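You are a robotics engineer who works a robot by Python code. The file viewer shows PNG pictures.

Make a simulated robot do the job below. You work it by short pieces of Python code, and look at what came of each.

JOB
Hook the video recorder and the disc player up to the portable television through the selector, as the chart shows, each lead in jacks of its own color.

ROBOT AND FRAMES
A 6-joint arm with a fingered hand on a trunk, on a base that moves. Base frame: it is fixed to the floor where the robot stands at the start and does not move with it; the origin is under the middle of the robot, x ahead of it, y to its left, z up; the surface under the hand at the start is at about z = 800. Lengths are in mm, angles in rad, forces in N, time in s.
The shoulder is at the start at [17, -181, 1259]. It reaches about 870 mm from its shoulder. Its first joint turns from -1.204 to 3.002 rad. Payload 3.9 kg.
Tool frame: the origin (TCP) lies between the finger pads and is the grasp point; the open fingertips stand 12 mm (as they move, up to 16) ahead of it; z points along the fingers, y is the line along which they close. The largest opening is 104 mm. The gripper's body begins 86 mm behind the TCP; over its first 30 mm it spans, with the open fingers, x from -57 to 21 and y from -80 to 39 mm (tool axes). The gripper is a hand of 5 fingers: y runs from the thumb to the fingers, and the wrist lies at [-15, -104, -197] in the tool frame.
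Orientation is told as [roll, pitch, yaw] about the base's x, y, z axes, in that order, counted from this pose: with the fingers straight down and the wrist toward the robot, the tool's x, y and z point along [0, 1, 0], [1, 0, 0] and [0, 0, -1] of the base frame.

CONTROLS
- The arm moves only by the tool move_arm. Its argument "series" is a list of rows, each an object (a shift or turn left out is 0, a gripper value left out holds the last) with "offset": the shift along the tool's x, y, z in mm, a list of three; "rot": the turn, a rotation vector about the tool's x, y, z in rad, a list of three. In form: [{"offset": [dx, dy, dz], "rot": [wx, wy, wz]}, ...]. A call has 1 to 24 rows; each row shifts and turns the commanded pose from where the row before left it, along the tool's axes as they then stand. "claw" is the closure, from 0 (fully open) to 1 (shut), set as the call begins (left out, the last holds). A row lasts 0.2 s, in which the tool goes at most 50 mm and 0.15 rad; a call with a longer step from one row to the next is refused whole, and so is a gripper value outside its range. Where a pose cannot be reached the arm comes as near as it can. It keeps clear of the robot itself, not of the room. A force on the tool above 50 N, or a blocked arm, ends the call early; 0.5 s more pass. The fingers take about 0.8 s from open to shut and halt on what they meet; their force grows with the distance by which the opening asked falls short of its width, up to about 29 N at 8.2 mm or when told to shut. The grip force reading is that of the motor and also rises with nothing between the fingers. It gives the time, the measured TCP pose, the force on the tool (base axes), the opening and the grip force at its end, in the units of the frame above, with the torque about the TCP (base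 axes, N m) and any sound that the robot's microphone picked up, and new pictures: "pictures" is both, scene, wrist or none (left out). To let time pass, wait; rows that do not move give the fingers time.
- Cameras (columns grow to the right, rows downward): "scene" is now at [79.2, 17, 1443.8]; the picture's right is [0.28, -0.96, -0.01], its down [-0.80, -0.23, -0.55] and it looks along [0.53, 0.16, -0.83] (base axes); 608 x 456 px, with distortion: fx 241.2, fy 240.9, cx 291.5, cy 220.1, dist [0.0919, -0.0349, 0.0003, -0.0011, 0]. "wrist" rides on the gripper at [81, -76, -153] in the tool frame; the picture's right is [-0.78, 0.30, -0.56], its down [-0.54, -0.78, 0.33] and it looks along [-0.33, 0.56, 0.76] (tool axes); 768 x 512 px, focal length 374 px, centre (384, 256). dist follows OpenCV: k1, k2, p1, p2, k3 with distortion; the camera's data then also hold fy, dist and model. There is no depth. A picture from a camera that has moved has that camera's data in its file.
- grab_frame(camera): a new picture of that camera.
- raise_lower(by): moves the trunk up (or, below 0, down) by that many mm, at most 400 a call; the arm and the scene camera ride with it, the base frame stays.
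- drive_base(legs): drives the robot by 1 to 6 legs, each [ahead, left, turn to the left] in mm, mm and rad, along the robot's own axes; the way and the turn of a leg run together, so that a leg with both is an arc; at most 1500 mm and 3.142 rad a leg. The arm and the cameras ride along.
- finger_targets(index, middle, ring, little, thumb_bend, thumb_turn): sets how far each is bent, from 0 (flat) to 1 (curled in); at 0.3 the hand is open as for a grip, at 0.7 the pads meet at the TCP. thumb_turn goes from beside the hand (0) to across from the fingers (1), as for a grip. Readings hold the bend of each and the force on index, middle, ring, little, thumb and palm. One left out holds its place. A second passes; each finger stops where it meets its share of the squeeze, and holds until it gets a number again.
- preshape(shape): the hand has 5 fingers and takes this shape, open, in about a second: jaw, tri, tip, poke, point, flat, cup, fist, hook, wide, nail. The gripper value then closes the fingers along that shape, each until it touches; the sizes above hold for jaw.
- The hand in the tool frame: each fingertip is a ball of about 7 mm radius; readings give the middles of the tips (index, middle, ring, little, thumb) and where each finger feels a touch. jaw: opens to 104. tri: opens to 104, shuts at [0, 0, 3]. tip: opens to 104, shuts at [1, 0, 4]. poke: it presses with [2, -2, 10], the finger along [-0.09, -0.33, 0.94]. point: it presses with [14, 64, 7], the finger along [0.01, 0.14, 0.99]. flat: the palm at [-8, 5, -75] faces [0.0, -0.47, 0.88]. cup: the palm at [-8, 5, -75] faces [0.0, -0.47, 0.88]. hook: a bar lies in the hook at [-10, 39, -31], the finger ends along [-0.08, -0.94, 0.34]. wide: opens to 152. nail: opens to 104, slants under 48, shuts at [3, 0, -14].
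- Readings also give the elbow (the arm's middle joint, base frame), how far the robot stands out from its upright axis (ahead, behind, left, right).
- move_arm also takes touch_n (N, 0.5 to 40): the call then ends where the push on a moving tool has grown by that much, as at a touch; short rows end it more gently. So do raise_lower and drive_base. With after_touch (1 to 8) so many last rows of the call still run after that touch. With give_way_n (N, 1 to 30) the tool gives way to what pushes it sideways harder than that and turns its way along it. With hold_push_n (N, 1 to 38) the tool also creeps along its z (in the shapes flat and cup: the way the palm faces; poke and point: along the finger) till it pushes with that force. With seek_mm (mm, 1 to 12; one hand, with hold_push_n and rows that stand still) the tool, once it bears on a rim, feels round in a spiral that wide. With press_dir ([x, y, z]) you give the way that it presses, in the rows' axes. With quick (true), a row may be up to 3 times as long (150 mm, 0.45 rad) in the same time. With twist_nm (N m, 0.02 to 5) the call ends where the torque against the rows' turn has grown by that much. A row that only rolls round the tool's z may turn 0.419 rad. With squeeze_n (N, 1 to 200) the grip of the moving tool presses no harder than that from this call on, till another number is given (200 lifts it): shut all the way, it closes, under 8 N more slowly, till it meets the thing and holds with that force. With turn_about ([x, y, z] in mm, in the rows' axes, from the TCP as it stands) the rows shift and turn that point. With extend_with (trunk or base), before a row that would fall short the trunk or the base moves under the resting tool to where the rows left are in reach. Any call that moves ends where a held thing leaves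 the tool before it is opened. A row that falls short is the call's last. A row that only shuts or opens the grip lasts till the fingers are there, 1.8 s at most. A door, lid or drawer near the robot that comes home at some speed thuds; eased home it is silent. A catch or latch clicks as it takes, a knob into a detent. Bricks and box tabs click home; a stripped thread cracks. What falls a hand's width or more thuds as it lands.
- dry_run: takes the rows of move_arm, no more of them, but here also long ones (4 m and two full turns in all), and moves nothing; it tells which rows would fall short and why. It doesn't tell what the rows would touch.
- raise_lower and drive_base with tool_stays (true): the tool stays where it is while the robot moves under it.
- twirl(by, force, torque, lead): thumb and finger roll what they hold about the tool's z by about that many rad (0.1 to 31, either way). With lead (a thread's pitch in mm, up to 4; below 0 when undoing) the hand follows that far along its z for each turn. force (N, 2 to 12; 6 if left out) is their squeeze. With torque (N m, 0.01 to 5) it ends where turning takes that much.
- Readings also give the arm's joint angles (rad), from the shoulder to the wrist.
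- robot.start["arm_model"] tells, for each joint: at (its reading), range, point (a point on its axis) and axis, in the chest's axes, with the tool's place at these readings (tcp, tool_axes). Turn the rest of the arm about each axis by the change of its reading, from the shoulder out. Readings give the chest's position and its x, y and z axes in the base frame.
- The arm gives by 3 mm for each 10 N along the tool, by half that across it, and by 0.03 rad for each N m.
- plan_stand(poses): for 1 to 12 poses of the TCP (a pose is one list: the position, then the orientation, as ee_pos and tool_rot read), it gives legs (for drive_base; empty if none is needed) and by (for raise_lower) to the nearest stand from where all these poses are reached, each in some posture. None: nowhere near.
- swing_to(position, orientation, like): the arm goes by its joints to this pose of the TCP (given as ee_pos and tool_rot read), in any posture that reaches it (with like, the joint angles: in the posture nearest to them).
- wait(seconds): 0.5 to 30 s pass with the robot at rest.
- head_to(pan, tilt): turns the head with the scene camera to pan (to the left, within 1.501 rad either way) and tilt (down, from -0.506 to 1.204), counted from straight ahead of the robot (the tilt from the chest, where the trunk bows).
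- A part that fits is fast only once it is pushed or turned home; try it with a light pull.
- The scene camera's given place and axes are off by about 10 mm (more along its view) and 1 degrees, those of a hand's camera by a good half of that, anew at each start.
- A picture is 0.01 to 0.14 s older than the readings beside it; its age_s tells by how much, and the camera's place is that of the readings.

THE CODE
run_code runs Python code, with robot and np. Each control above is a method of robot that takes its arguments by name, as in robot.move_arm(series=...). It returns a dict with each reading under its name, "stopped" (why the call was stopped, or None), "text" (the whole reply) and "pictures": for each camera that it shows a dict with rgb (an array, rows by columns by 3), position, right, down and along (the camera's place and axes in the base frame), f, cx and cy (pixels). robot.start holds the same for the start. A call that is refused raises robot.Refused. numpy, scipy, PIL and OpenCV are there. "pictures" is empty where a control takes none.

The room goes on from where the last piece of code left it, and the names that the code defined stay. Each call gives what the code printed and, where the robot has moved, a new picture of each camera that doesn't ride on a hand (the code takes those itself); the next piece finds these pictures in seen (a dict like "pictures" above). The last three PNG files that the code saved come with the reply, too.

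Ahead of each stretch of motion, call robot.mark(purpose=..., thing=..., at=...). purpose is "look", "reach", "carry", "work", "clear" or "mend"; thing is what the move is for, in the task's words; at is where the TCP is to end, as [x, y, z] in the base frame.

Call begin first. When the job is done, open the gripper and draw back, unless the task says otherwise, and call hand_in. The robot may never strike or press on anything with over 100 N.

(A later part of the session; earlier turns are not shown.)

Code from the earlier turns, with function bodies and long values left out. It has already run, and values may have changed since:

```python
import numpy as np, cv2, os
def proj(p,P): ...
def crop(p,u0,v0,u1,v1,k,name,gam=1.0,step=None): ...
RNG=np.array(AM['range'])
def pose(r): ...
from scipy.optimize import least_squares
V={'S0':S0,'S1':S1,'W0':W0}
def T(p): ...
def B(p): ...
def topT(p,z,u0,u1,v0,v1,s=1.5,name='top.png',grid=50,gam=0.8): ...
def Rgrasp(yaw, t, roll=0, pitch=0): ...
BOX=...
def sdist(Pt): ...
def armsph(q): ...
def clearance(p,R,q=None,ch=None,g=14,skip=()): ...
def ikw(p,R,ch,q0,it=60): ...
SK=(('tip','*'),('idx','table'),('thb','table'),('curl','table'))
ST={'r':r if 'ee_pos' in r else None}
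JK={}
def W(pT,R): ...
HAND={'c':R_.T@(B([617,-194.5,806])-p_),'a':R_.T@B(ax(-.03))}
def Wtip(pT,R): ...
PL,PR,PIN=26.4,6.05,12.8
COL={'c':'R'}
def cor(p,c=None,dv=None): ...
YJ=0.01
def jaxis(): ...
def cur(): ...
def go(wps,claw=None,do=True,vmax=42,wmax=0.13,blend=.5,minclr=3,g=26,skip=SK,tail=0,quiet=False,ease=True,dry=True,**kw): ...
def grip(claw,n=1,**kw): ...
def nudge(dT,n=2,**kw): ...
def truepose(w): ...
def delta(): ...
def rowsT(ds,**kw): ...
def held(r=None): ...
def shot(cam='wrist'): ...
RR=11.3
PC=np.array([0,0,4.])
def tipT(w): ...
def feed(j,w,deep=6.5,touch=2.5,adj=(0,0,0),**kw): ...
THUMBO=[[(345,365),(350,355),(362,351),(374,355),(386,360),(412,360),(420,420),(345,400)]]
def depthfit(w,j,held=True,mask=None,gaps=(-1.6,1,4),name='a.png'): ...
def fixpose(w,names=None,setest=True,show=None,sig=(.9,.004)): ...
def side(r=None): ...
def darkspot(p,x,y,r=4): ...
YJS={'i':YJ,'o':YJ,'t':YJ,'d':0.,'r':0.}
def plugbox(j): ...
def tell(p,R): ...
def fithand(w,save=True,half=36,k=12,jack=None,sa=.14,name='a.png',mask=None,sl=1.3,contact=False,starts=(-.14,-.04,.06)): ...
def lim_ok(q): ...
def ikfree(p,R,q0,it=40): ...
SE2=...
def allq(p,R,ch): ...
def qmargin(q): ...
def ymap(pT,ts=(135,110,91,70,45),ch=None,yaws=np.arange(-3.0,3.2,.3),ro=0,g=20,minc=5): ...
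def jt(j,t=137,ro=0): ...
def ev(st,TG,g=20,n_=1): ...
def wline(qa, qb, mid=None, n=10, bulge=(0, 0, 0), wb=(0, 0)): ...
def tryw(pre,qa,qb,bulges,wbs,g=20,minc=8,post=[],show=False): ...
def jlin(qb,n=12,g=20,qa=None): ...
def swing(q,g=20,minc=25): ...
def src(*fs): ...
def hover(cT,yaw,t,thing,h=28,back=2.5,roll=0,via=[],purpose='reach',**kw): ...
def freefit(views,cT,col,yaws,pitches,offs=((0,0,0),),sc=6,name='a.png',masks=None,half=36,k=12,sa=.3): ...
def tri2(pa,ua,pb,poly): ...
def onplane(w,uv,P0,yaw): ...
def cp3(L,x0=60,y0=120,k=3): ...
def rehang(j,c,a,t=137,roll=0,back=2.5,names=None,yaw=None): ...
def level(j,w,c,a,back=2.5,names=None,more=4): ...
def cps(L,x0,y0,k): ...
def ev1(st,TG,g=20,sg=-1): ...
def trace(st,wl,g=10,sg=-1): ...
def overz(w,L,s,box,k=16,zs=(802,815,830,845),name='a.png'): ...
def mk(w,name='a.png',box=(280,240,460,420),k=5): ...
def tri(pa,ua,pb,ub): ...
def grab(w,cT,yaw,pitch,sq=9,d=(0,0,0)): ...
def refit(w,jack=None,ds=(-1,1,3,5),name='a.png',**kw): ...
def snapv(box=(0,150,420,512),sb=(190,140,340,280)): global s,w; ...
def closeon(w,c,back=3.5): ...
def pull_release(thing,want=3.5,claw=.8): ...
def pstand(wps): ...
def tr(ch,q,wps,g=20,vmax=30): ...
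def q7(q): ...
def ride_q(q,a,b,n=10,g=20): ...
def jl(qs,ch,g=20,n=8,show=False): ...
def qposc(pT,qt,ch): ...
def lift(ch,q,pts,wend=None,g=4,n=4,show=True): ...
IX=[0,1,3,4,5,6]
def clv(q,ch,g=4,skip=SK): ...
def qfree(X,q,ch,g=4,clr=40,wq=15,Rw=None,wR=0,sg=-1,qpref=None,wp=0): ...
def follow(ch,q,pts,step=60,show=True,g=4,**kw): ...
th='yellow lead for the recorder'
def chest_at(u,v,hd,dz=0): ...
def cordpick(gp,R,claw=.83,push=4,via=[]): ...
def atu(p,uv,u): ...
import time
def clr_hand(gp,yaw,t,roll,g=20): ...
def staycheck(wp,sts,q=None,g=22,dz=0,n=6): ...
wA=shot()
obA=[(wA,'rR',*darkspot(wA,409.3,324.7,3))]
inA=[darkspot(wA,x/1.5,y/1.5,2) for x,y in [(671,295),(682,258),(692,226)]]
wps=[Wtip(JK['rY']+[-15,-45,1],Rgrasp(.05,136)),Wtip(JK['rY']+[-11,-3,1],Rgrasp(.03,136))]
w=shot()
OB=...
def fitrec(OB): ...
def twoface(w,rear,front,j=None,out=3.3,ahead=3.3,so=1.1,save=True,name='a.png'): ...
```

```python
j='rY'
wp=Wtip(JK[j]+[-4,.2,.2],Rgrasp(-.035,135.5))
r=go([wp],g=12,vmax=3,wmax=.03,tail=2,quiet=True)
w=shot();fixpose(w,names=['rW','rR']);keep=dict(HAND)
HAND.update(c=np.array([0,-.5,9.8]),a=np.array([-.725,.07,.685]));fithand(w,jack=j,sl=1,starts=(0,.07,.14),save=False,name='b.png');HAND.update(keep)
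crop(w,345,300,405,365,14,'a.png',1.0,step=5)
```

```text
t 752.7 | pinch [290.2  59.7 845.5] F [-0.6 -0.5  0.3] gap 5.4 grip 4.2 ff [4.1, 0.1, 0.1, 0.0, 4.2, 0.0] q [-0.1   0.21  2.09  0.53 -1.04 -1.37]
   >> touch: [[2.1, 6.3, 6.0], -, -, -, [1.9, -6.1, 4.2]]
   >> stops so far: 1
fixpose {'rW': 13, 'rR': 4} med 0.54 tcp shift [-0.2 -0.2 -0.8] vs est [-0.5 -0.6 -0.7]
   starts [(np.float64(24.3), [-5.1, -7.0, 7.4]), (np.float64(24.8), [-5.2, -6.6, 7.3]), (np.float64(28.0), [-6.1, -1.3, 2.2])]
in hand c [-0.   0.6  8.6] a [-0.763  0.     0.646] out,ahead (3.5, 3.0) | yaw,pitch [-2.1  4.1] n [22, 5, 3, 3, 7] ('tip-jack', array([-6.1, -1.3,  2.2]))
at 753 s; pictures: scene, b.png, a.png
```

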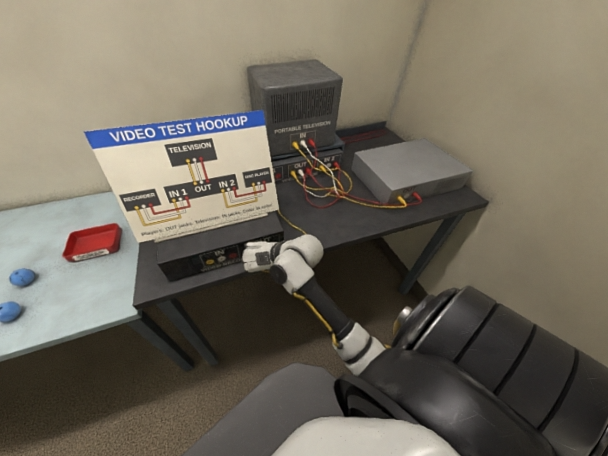

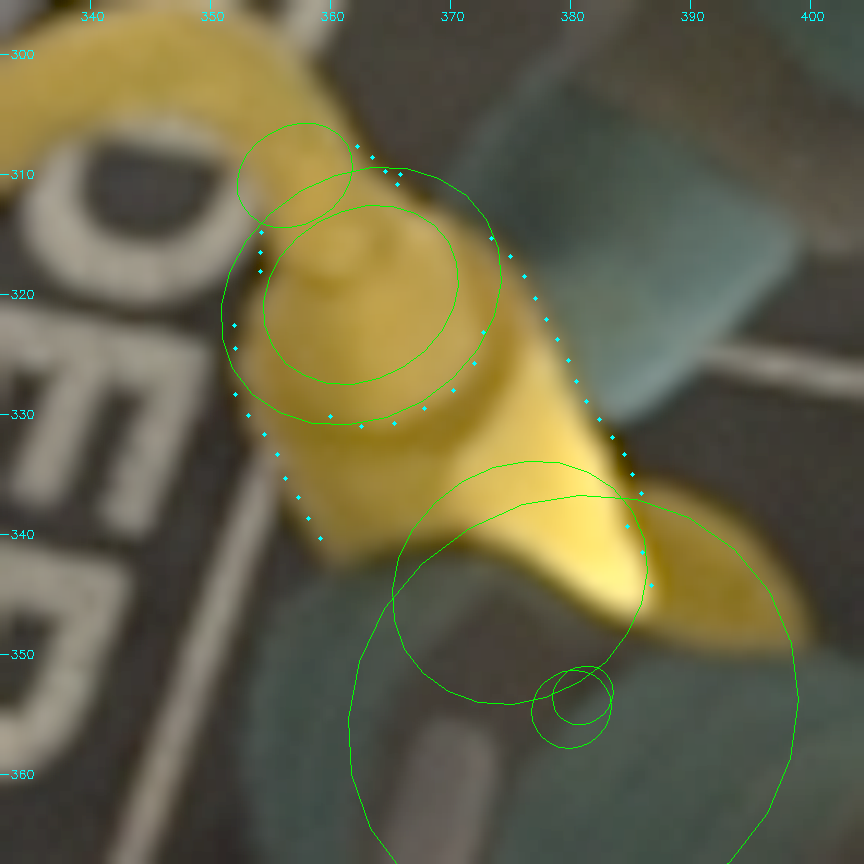

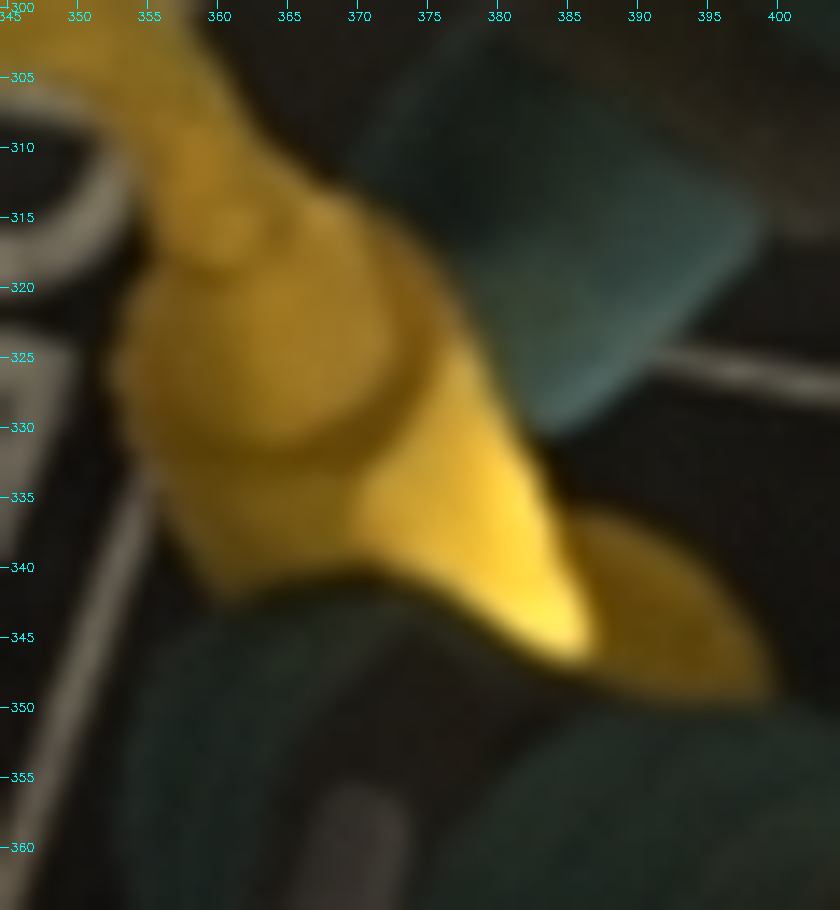

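```python
twoface(w,(364.3,324.7),(376.2,345),j,so=.8)
robot.mark(purpose='work',thing=th+', into recorder OUT',at=(cur()[0]+B(14*jaxis())).tolist())
r=feed(j,w,adj=(0,.2,.3),deep=9,touch=3.2)
w=shot();fixpose(w,names=['rW','rR']);pp,RR_=truepose(w);print('d',(JK[j]-T(pp+RR_@PC)).round(1))
c,a=depthfit(w,j,held=True,gaps=(3,6,9));crop(w,345,300,405,365,14,'b.png',1.0,step=5)
```

```text
c [-1.2 -0.3  8.8] a [-0.73   0.066  0.68 ] (2.7, 4.1) yaw,pitch [1.6 1.4] tip-jack [-5.1 -0.5  1.7]
t 754.4 | pinch [300.   61.7 846. ] F [ 2.   0.5 -0.9] gap 4.4 grip 6.6 ff [5.9, 0.0, 0.0, 0.0, 5.5, 0.0] q [-0.07  0.21  2.06  0.54 -1.04 -1.38]
   >> touch: [[0.6, 6.3, 5.8], -, -, -, [0.8, -6.6, 4.0]]
   >> stops so far: 1
   >> stopped in row 6: the force on the tool changed by as much as was asked; the commanded pose now lies on the row's line, as far along as the tool got
fixpose {'rW': 11, 'rR': 7} med 0.61 tcp shift [-0.  -0.4 -0.3] vs est [-0.  -0.4 -0.3]
d [24.7 -1.  -4.6]
rY gap 6.1 yaw,pitch [-3.   2.6] centre [304.6  61.4 840.5] pinch [300.   61.3 845.7] out,ahead (5.5, 4.4) y 0.3 n 37 rear px [362.9 319.9]
at 754 s; pictures: scene, a.png, b.png
```

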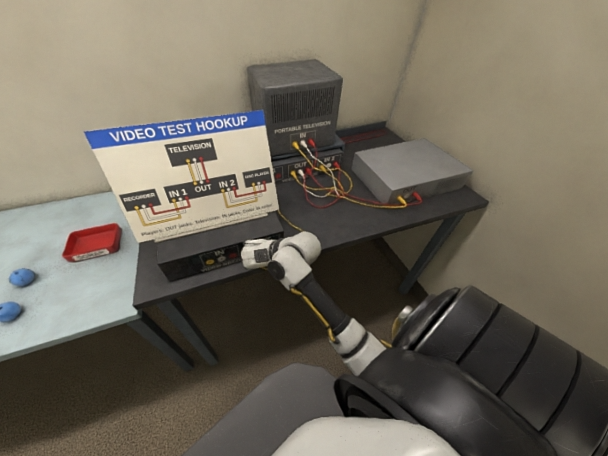

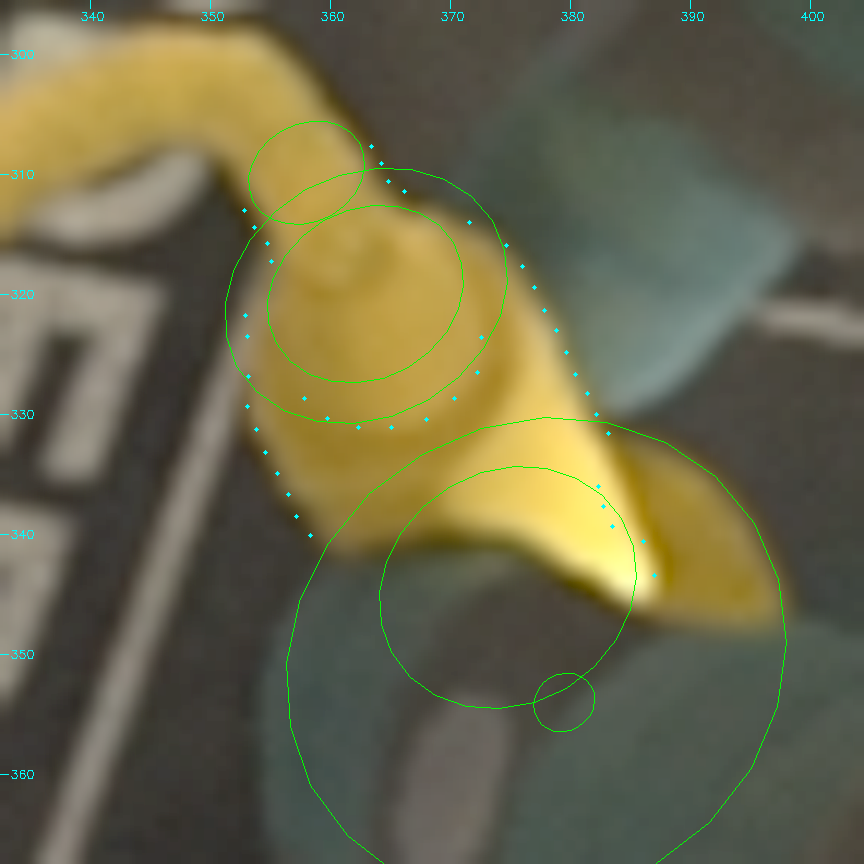

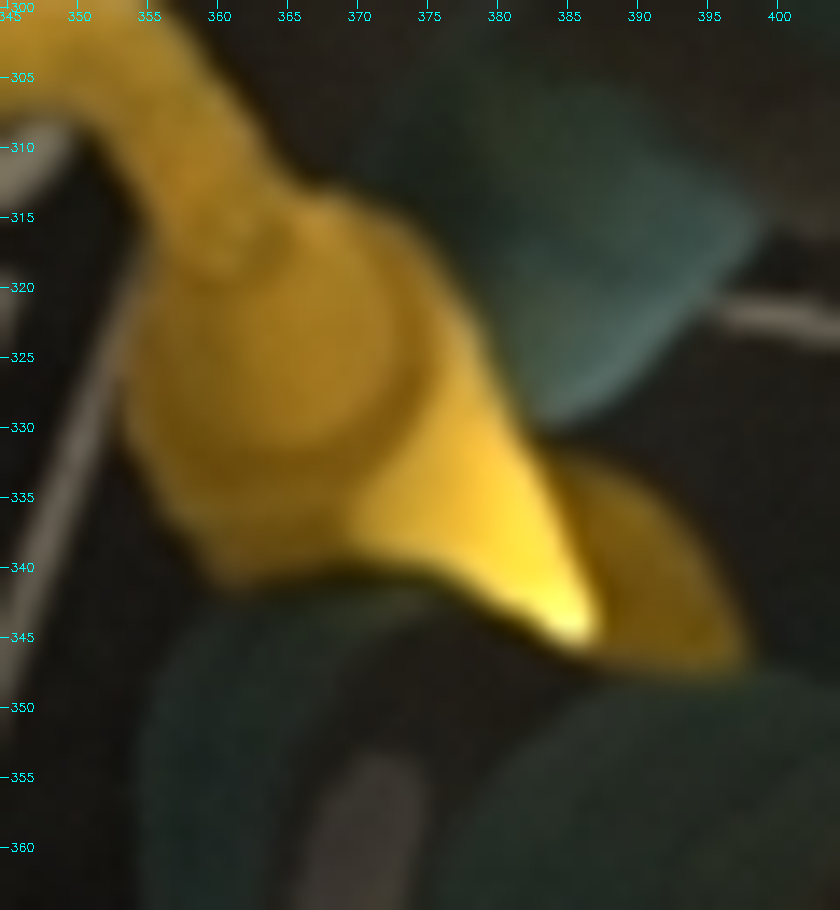

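```python
def step(ds,names=None,**kw):
    global w
    r=rowsT(ds+[[0,0,0]]*2,**kw);print('   mean',T(r['mean force']).round(1) if r.get('mean force') else None)
    w=shot();fixpose(w,names=names,setest=False);pp,RR_=truepose(w);print('   d',(JK[j]-T(pp+RR_@PC)).round(1));crop(w,340,295,410,365,12,'b.png',1.0,step=5);return r
r=step([[1.8,0,0],[1.8,0,-.2],[1.4,0,-.1]],names=['rW','rR'],claw=1.0,squeeze_n=10)
```

```text
t 755.8 | pinch [304.   61.9 845.6] F [-2.4  0.5 -0.4] gap 4.7 grip 9.5 ff [10.1, 0.1, 0.0, 0.0, 9.2, 0.0] q [-0.06  0.21  2.05  0.54 -1.04 -1.38]
   >> touch: [[1.2, 6.0, 6.0], -, -, -, [1.9, -5.3, 4.1]]
   >> stops so far: 1
   mean [-2.9  0.6  0.1]
fixpose {'rW': 10} med 0.21 tcp shift [ 0.1 -0.3 -0.1] vs est [-0.1  0.4 -0.3]
   d [20.6 -1.3 -4.4]
at 756 s; pictures: scene, b.png
```

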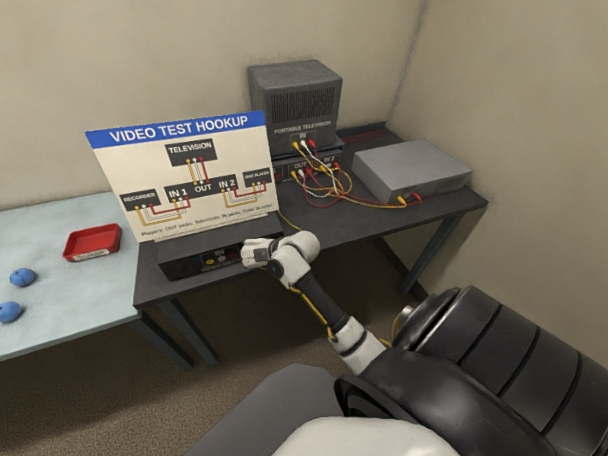

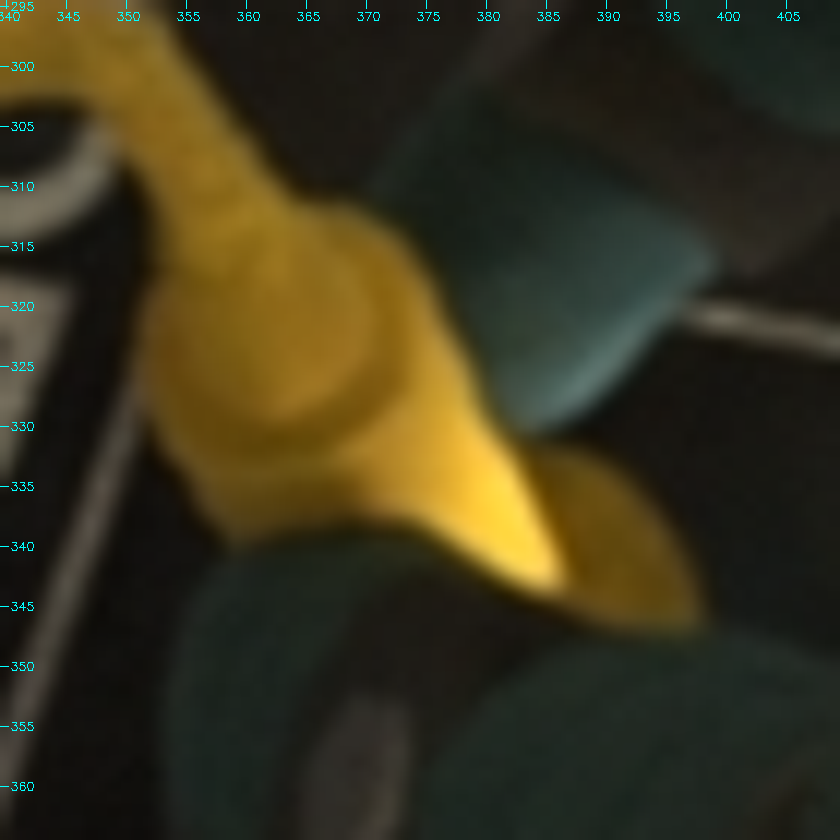

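```python
r=step([[2.5,-.2,-.4],[2.5,-.2,-.4],[2,0,-.3]],names=['rW','rR'],claw=1.0,squeeze_n=12)
```

```text
t 756.9 | pinch [307.   62.7 844. ] F [-9.6  1.4  1.9] gap 5.2 grip 11.9 ff [13.5, 0.1, 0.0, 0.1, 12.0, 0.1] q [-0.05  0.22  2.03  0.55 -1.04 -1.38]
   >> touch: [[1.7, 6.2, 4.7], -, -, -, [2.5, -6.0, 3.9]]
   >> stops so far: 1
   mean [-8.8  1.1  1.4]
fixpose {'rW': 8} med 0.3 tcp shift [-0.2  0.6 -0.1] vs est [-4.4  2.6 -0.8]
   d [17.9 -3.1 -2.8]
at 757 s; pictures: scene, b.png
```

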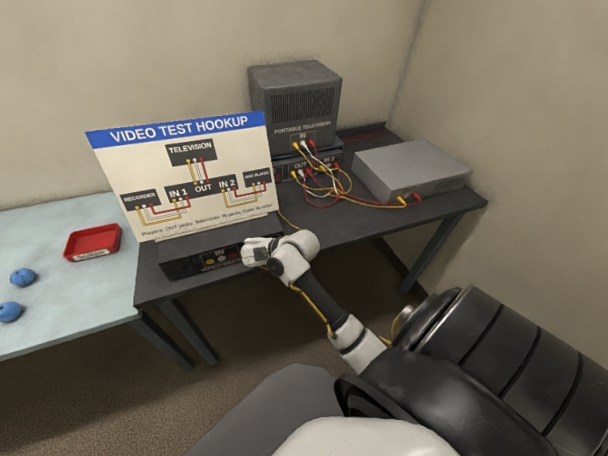

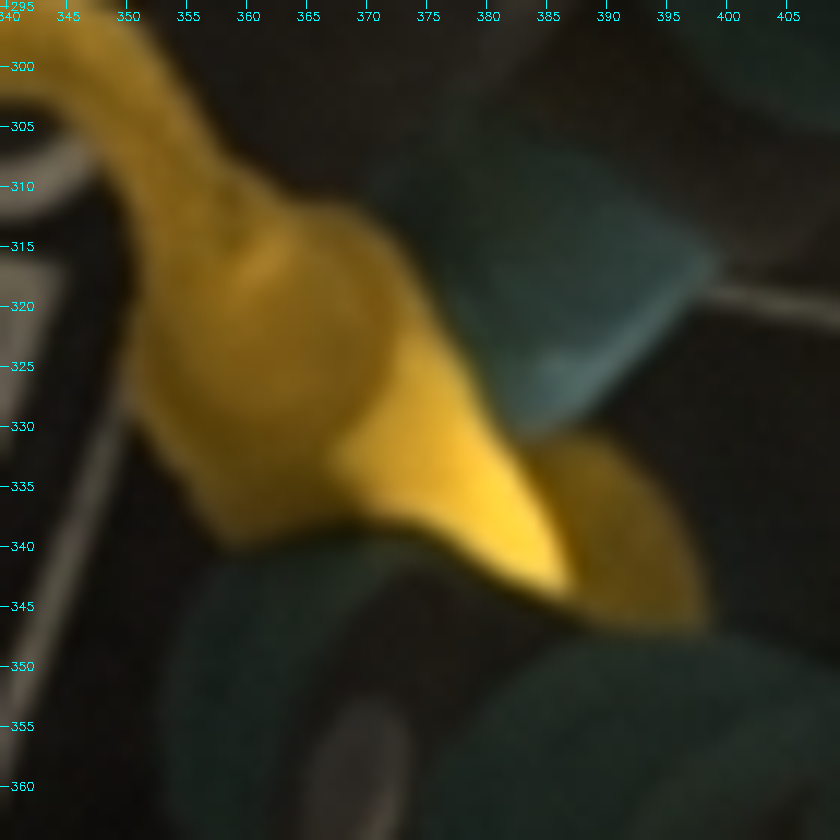

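```python
r=step([[.5,-1.5,.3],[1.5,-.8,0],[1.5,0,0]],names=['rW','rR'])
```

```text
t 758.0 | pinch [310.   60.6 844.9] F [-9.7  5.1  2.1] gap 4.9 grip 11.6 ff [15.8, 0.1, 0.1, 0.0, 11.0, 0.0] q [-0.04  0.23  2.02  0.57 -1.03 -1.38]
   >> touch: [[0.4, 7.4, 6.2], -, -, -, [3.2, -5.6, 4.6]]
   >> heard: snap
   >> stops so far: 1
   mean [-9.7  4.1  1.4]
fixpose {'rW': 9} med 0.28 tcp shift [ 0.1 -0.4 -0. ] vs est [-4.6  1.8 -0.1]
   d [14.6  0.  -3.8]
at 758 s; pictures: scene, b.png
```

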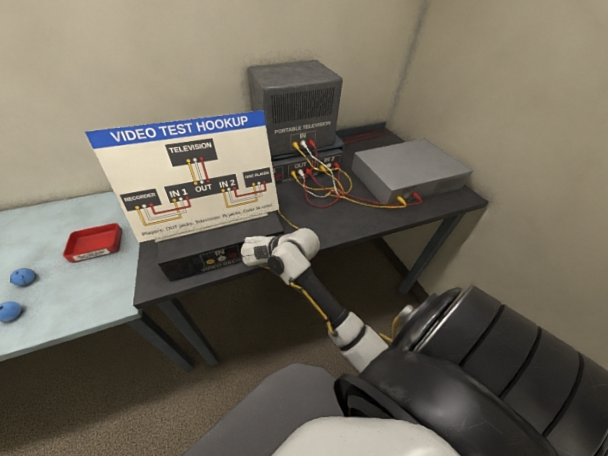

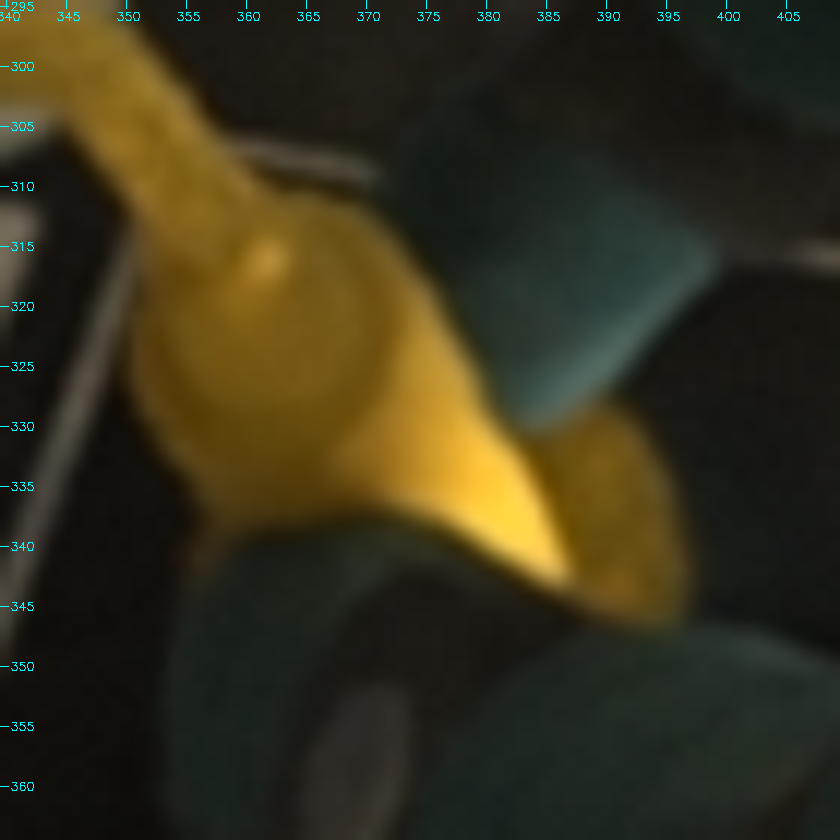

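```python
def pull_release(thing,want=3.5,claw=.8):
    f,l=side();d=(f+want)/1.5
    robot.mark(purpose='work',thing=thing+', light pull',at=(pose(ST['r'])[0]-B(2*jaxis())).tolist())
    r=nudge(-d*jaxis()+(np.clip(l/3.,-1.7,1.7) if np.linalg.norm(l)>2 else 0),3);f=T(r['force'])@jaxis();print('PULL',round(f,1))
    assert f>1.5 and held()
    ST['est']=pose(r)
    robot.mark(purpose='clear',thing=thing,at=(cur()[0]+B([-20,0,40])).tolist())
    return grip(claw)
r=pull_release(th+', recorder OUT');plugbox(j)
w=shot();fixpose(w,names=['rW','rR','rY']);c,a=depthfit(w,j,held=False,gaps=(-1.6,1),mask=THUMBO)
```

```text
t 758.9 | pinch [309.   61.7 846.3] F [ 2.8  2.1 -1.5] gap 4.2 grip 12.1 ff [11.9, 0.1, 0.0, 0.0, 9.2, 0.1] q [-0.05  0.22  2.04  0.55 -1.03 -1.38]
   >> touch: [[0.4, 5.9, 6.5], -, -, -, [0.8, -5.1, 3.7]]
   >> stops so far: 1
PULL 2.8
t 760.2 | pinch [306.2  60.6 845.7] F [ 0.1  0.8 -0.5] gap 21.4 grip 0.0 ff [0.0, 0.1, 0.1, 0.0, 0.0, 0.1] q [-0.05  0.22  2.04  0.55 -1.03 -1.38]
   >> stops so far: 1
fixpose {'rW': 10, 'rR': 3, 'rY': 6} med 0.96 tcp shift [-0.2  1.1 -1.1] vs est [-2.4  0.3 -1.6]
rY gap -2.0 yaw,pitch [-2.7  5.4] centre [312.7  60.8 840. ] pinch [306.   61.7 844.6] out,ahead (5.3, 6.3) y -0.6 n 44 rear px [363.8 320.1]
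at 760 s; pictures: scene, a.png
```

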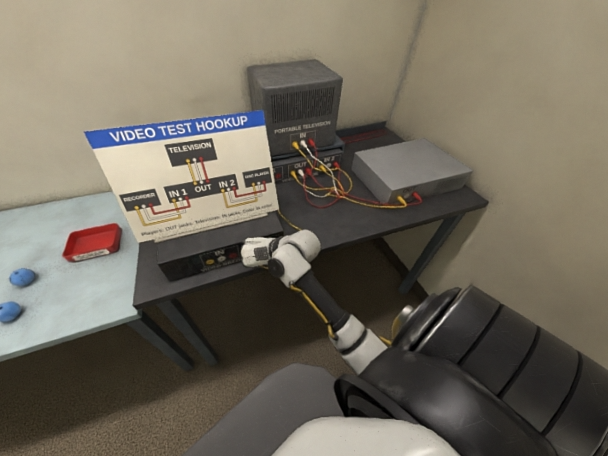

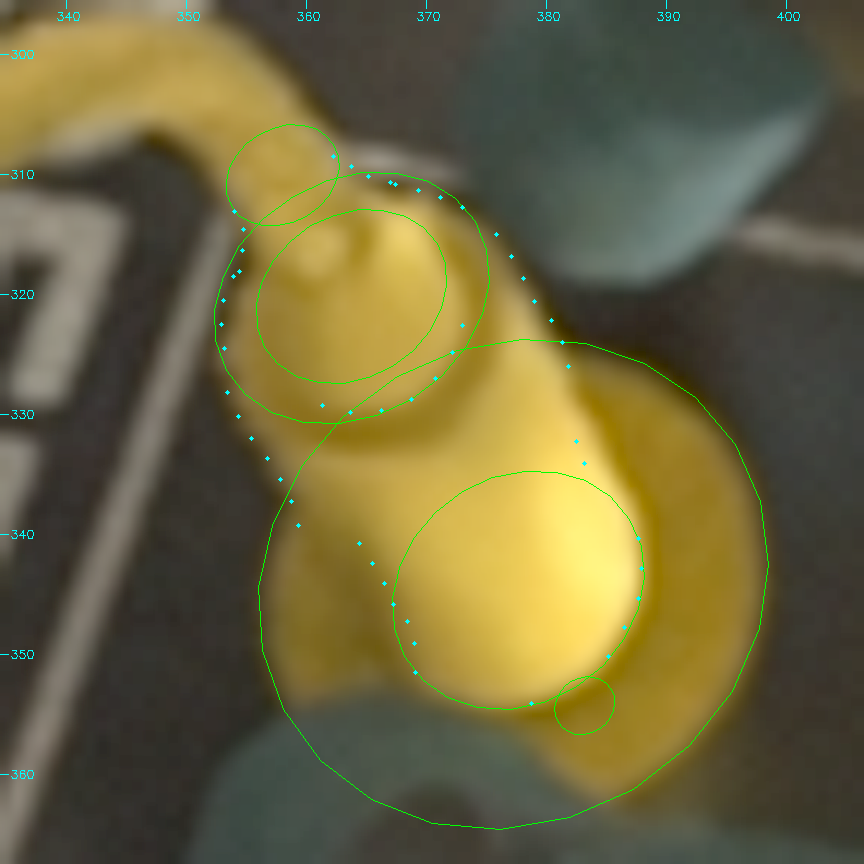

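```python
print({k_:np.round(v_,0).tolist() for k_,v_ in BOX.items() if not k_.startswith('p_')});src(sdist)
def visible(p_,X):
    cp=cor(p_);uv=proj(cp,B(X)[None])[0];o=T(cp['position'])
    if (B(X)-cp['position'])@cp['along']<=0 or not(0<uv[0]<p_['rgb'].shape[1] and 0<uv[1]<p_['rgb'].shape[0]): return None
    P_=o+(np.array(X)-o)*np.linspace(0,.97,200)[:,None];D=sdist(P_)
    if min(D[k_].min() for k_ in D if k_!='table')<=0: return None
    return round(np.linalg.norm(X-o)/cp['f'],2),o.round(0)
for n,p_ in V.items():
    try:
        v1=visible(p_,np.array([735,158,803.]));v2=visible(p_,np.array([850,390,803.]))
        if v1: print(n,v1,bool(v2))
    except Exception as e: pass
```

```text
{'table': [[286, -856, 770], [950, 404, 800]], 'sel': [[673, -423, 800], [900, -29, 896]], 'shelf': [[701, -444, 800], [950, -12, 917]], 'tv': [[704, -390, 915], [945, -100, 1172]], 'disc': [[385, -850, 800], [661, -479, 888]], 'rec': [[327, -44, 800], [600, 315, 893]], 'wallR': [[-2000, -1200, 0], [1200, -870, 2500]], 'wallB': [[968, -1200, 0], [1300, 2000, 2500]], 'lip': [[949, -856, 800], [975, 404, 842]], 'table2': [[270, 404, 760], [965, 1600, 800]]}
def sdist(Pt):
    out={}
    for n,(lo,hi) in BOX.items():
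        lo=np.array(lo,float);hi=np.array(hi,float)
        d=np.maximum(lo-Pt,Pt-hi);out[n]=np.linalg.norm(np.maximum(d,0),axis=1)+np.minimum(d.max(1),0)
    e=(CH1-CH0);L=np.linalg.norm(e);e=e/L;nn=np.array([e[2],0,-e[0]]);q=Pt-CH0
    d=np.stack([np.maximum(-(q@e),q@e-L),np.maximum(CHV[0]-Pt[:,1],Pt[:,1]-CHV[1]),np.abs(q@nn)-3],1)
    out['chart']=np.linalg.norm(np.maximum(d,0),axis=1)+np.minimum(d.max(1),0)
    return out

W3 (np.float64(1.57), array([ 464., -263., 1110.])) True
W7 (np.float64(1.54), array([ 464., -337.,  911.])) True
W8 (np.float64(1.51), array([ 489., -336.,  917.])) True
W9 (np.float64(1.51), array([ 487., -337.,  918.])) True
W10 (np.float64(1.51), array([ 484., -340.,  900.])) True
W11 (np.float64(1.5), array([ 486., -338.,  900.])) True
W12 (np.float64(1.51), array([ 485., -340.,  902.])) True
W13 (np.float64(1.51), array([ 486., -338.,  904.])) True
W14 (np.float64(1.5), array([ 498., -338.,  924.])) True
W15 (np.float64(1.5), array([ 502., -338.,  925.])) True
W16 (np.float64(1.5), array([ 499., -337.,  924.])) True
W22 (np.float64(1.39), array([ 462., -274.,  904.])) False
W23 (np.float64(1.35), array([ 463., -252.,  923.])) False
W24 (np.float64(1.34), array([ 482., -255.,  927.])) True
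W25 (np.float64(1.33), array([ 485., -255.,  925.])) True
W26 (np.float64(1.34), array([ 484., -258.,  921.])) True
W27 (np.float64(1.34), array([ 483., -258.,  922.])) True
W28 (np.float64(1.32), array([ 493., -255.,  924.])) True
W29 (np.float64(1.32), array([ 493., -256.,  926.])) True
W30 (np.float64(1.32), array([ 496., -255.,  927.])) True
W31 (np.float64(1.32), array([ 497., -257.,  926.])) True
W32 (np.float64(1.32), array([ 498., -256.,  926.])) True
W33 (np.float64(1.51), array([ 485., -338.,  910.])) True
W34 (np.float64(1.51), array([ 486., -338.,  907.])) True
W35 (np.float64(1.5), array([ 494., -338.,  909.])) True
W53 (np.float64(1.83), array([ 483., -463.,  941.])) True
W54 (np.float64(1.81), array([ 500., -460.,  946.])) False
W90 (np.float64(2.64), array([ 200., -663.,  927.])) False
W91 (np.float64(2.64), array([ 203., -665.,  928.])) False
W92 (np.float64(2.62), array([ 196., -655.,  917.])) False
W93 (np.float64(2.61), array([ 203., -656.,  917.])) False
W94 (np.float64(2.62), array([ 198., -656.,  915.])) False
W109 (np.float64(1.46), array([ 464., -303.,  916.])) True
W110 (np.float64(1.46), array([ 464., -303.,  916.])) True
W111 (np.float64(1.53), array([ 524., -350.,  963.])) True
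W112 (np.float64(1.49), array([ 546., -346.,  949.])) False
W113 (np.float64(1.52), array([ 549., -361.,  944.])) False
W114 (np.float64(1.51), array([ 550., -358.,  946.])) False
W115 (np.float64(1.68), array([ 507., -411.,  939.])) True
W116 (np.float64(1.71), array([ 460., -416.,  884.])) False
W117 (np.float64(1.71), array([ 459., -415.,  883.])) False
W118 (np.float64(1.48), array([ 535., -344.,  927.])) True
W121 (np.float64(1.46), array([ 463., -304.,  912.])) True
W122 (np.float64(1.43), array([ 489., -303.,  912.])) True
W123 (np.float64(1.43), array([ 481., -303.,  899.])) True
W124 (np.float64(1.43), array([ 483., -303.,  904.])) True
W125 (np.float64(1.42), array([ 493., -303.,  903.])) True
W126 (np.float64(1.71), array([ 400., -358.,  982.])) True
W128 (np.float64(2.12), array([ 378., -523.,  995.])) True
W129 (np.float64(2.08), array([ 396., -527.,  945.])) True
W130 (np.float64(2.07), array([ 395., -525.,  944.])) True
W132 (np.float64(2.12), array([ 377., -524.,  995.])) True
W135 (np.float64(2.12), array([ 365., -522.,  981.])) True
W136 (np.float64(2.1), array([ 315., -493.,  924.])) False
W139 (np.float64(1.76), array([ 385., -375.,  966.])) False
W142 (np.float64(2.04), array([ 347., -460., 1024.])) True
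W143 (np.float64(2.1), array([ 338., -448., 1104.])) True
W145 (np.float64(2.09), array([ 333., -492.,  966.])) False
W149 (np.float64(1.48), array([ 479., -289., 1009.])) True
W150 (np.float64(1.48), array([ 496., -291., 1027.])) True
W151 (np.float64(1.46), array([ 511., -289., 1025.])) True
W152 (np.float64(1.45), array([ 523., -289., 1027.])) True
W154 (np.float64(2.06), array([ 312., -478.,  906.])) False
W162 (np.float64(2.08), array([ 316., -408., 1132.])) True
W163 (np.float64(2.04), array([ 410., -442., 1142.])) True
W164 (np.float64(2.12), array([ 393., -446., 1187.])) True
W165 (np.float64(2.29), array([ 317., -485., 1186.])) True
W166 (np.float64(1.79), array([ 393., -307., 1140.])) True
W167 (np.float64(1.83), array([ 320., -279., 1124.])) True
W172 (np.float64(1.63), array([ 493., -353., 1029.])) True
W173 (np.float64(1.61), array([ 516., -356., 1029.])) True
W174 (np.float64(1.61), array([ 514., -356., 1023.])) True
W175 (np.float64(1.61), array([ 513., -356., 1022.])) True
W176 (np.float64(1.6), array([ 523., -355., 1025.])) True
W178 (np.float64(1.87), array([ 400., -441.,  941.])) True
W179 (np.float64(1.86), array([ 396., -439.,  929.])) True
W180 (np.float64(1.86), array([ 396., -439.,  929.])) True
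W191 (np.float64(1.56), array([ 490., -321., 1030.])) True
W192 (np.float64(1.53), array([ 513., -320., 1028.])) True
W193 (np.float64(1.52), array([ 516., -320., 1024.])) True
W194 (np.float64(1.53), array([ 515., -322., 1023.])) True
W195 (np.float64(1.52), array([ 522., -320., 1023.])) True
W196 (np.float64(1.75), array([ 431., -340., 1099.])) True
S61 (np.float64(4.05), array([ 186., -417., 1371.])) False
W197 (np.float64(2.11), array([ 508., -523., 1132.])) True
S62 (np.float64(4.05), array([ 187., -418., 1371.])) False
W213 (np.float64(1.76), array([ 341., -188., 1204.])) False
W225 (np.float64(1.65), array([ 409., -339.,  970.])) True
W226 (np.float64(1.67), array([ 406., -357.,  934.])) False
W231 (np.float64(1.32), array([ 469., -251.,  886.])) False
at 760 s; pictures: none, as the robot has not moved
```

```python
_=topT(V['W3'],803,590,960,-40,420,2.3,'a.png');_=topT(V['W197'],803,590,960,-40,420,2.3,'b.png')
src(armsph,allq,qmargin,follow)
print(robot.start['arm_model'])
```

```text
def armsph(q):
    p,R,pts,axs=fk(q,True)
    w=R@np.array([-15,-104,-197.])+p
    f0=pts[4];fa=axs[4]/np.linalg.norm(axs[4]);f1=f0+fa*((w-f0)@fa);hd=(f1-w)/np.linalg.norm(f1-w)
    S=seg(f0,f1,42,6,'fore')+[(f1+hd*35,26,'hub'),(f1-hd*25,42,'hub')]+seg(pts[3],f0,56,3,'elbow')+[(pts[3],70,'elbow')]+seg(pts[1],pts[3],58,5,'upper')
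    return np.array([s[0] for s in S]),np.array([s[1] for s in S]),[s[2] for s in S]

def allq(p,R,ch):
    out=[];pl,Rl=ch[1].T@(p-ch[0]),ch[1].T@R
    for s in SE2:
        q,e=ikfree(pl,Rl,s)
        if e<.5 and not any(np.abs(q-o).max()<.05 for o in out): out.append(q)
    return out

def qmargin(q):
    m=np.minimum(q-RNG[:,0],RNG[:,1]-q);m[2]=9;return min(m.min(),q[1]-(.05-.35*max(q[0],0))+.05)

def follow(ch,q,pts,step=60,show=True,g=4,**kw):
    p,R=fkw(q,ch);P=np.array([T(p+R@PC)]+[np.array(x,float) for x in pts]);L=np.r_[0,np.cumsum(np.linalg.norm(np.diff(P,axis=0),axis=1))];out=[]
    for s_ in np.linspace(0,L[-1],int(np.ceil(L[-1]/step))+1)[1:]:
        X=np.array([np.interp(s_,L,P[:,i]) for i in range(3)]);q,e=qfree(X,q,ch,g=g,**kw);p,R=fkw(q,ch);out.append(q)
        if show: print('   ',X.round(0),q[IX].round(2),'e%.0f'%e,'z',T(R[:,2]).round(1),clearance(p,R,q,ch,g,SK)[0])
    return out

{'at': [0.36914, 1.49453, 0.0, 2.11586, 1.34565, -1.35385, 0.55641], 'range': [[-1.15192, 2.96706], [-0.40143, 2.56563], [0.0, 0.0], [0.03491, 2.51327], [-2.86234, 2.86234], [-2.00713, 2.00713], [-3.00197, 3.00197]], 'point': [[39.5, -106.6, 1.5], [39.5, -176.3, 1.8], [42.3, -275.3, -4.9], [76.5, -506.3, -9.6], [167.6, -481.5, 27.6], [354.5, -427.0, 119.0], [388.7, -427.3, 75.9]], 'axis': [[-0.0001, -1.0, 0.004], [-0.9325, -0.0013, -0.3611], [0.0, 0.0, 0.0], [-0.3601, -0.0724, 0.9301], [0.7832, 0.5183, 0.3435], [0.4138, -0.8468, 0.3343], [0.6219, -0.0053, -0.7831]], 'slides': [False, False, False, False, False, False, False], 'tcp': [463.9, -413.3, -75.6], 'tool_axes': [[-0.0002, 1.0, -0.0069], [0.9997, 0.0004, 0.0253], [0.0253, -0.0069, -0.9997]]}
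at 760 s; pictures: a.png, b.png
```

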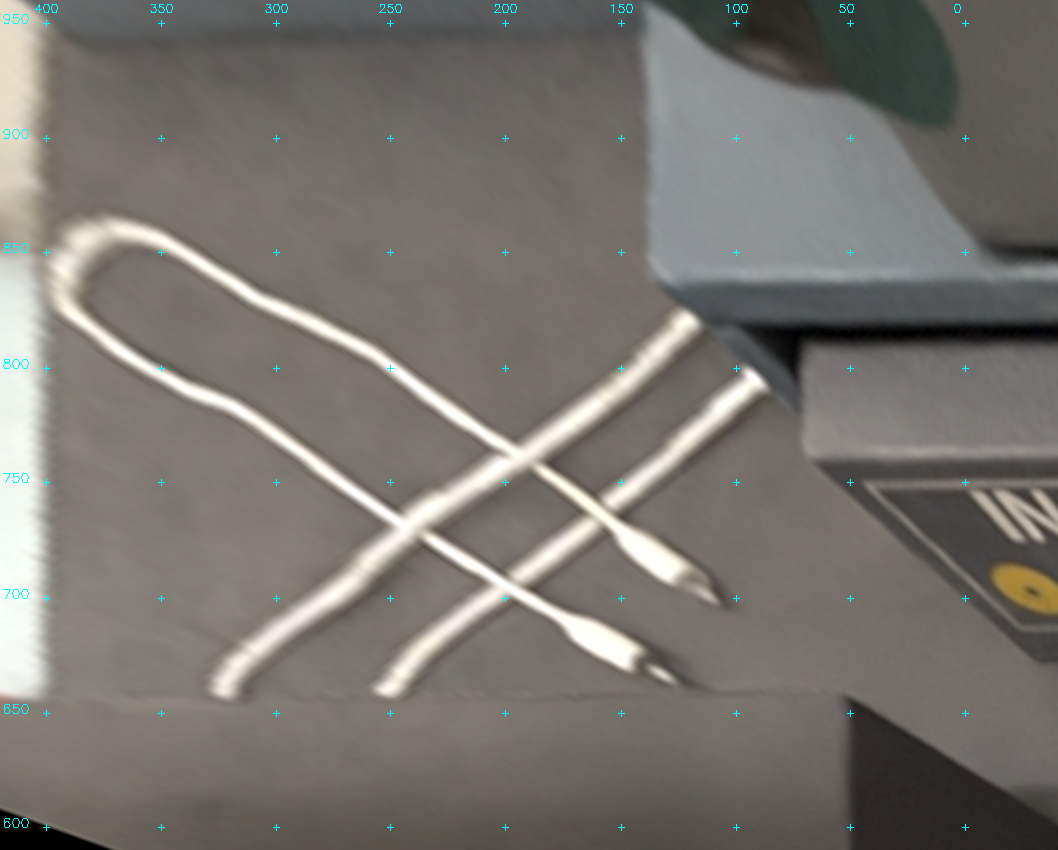

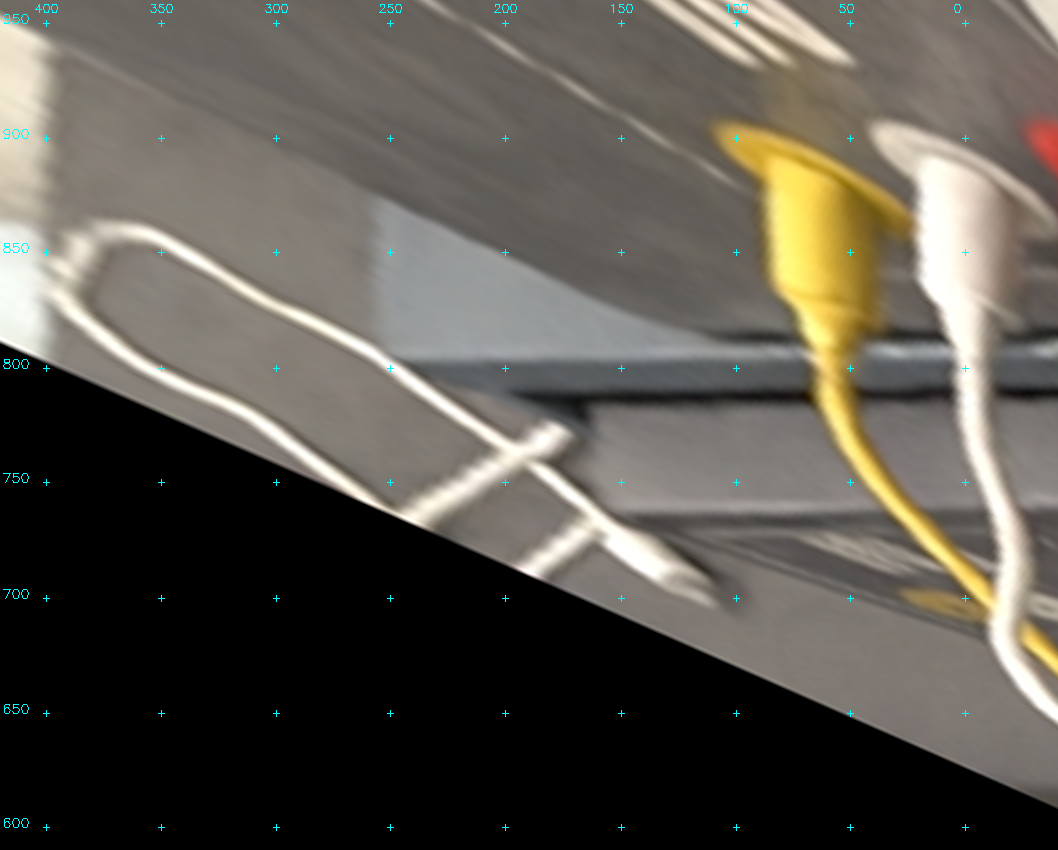

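```python
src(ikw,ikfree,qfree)
print(len(SE2),RNG.round(2))
def graspopts(P,st,dirs,ts=(135,150,165,180,195),dys=(-.4,0,.4),g=18,minm=.12):
    ch_=chest_at(*st);out=[]
    for d_ in dirs:
      for dy in dys:
        for t in ts:
            R=Rgrasp(d_+dy,t);p,R=W(P,R)
            wr=p+R@[-15,-104,-197];sh=ch_[0]+ch_[1]@[39.5,-176.3,1.8]
            if np.linalg.norm(wr-sh)>690: continue
            cl=[x for x in clearance(p,R,None,None,g,SK) if x[1:]!=('tip','table')]
            if cl[0][0]<8: continue
            for q in allq(p,R,ch_):
                if qmargin(q)<minm: continue
                cl=[x for x in clearance(p,R,q,ch_,g,SK) if x[1:]!=('tip','table') and x[2]!='table']
                out.append((cl[0][0],round(qmargin(q),2),round(d_+dy,2),t,q,cl[0]))
    return sorted(out,key=lambda o:-min(o[0],40)-20*min(o[1],.5))
t0=time.time()
o=graspopts([735,158,807],(80,-150,1.0,0),(-2.2,.94,-.88,2.26));print(time.time()-t0,len(o))
for x in o[:5]: print(x[:4],x[4][IX].round(2),x[5])
```

```text
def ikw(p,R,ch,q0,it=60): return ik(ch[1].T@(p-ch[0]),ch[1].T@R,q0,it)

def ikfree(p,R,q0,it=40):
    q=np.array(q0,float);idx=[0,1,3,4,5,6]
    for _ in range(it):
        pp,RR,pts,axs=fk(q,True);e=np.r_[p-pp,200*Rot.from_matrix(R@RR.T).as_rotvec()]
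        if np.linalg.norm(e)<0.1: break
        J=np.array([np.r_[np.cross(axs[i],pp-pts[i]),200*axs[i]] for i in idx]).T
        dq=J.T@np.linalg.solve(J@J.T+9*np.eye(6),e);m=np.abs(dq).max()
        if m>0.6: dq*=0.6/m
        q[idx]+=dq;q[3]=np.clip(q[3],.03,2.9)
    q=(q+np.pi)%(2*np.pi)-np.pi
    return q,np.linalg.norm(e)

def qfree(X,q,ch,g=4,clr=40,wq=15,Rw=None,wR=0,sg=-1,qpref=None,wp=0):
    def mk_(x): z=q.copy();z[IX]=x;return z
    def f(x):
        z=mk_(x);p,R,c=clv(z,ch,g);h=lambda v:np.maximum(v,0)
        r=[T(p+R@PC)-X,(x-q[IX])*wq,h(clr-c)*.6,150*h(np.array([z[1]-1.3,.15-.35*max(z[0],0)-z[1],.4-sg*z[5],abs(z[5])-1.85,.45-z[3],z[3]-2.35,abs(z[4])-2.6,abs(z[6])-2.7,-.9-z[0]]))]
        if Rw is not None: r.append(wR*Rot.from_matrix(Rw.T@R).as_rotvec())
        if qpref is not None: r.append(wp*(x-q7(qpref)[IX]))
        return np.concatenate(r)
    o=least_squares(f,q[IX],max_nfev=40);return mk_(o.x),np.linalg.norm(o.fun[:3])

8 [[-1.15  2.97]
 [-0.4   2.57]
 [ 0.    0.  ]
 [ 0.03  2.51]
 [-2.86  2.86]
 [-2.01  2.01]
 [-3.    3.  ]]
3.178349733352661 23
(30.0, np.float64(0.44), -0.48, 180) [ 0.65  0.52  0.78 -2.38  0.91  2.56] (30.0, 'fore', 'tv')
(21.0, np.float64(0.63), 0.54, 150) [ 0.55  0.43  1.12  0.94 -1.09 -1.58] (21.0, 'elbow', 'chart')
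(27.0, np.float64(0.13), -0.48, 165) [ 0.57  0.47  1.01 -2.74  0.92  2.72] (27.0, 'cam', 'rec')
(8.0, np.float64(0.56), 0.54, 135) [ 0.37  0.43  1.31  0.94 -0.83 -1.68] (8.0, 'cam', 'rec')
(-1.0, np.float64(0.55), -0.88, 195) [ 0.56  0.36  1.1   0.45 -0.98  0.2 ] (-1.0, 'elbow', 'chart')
at 760 s; pictures: none, as the robot has not moved
```

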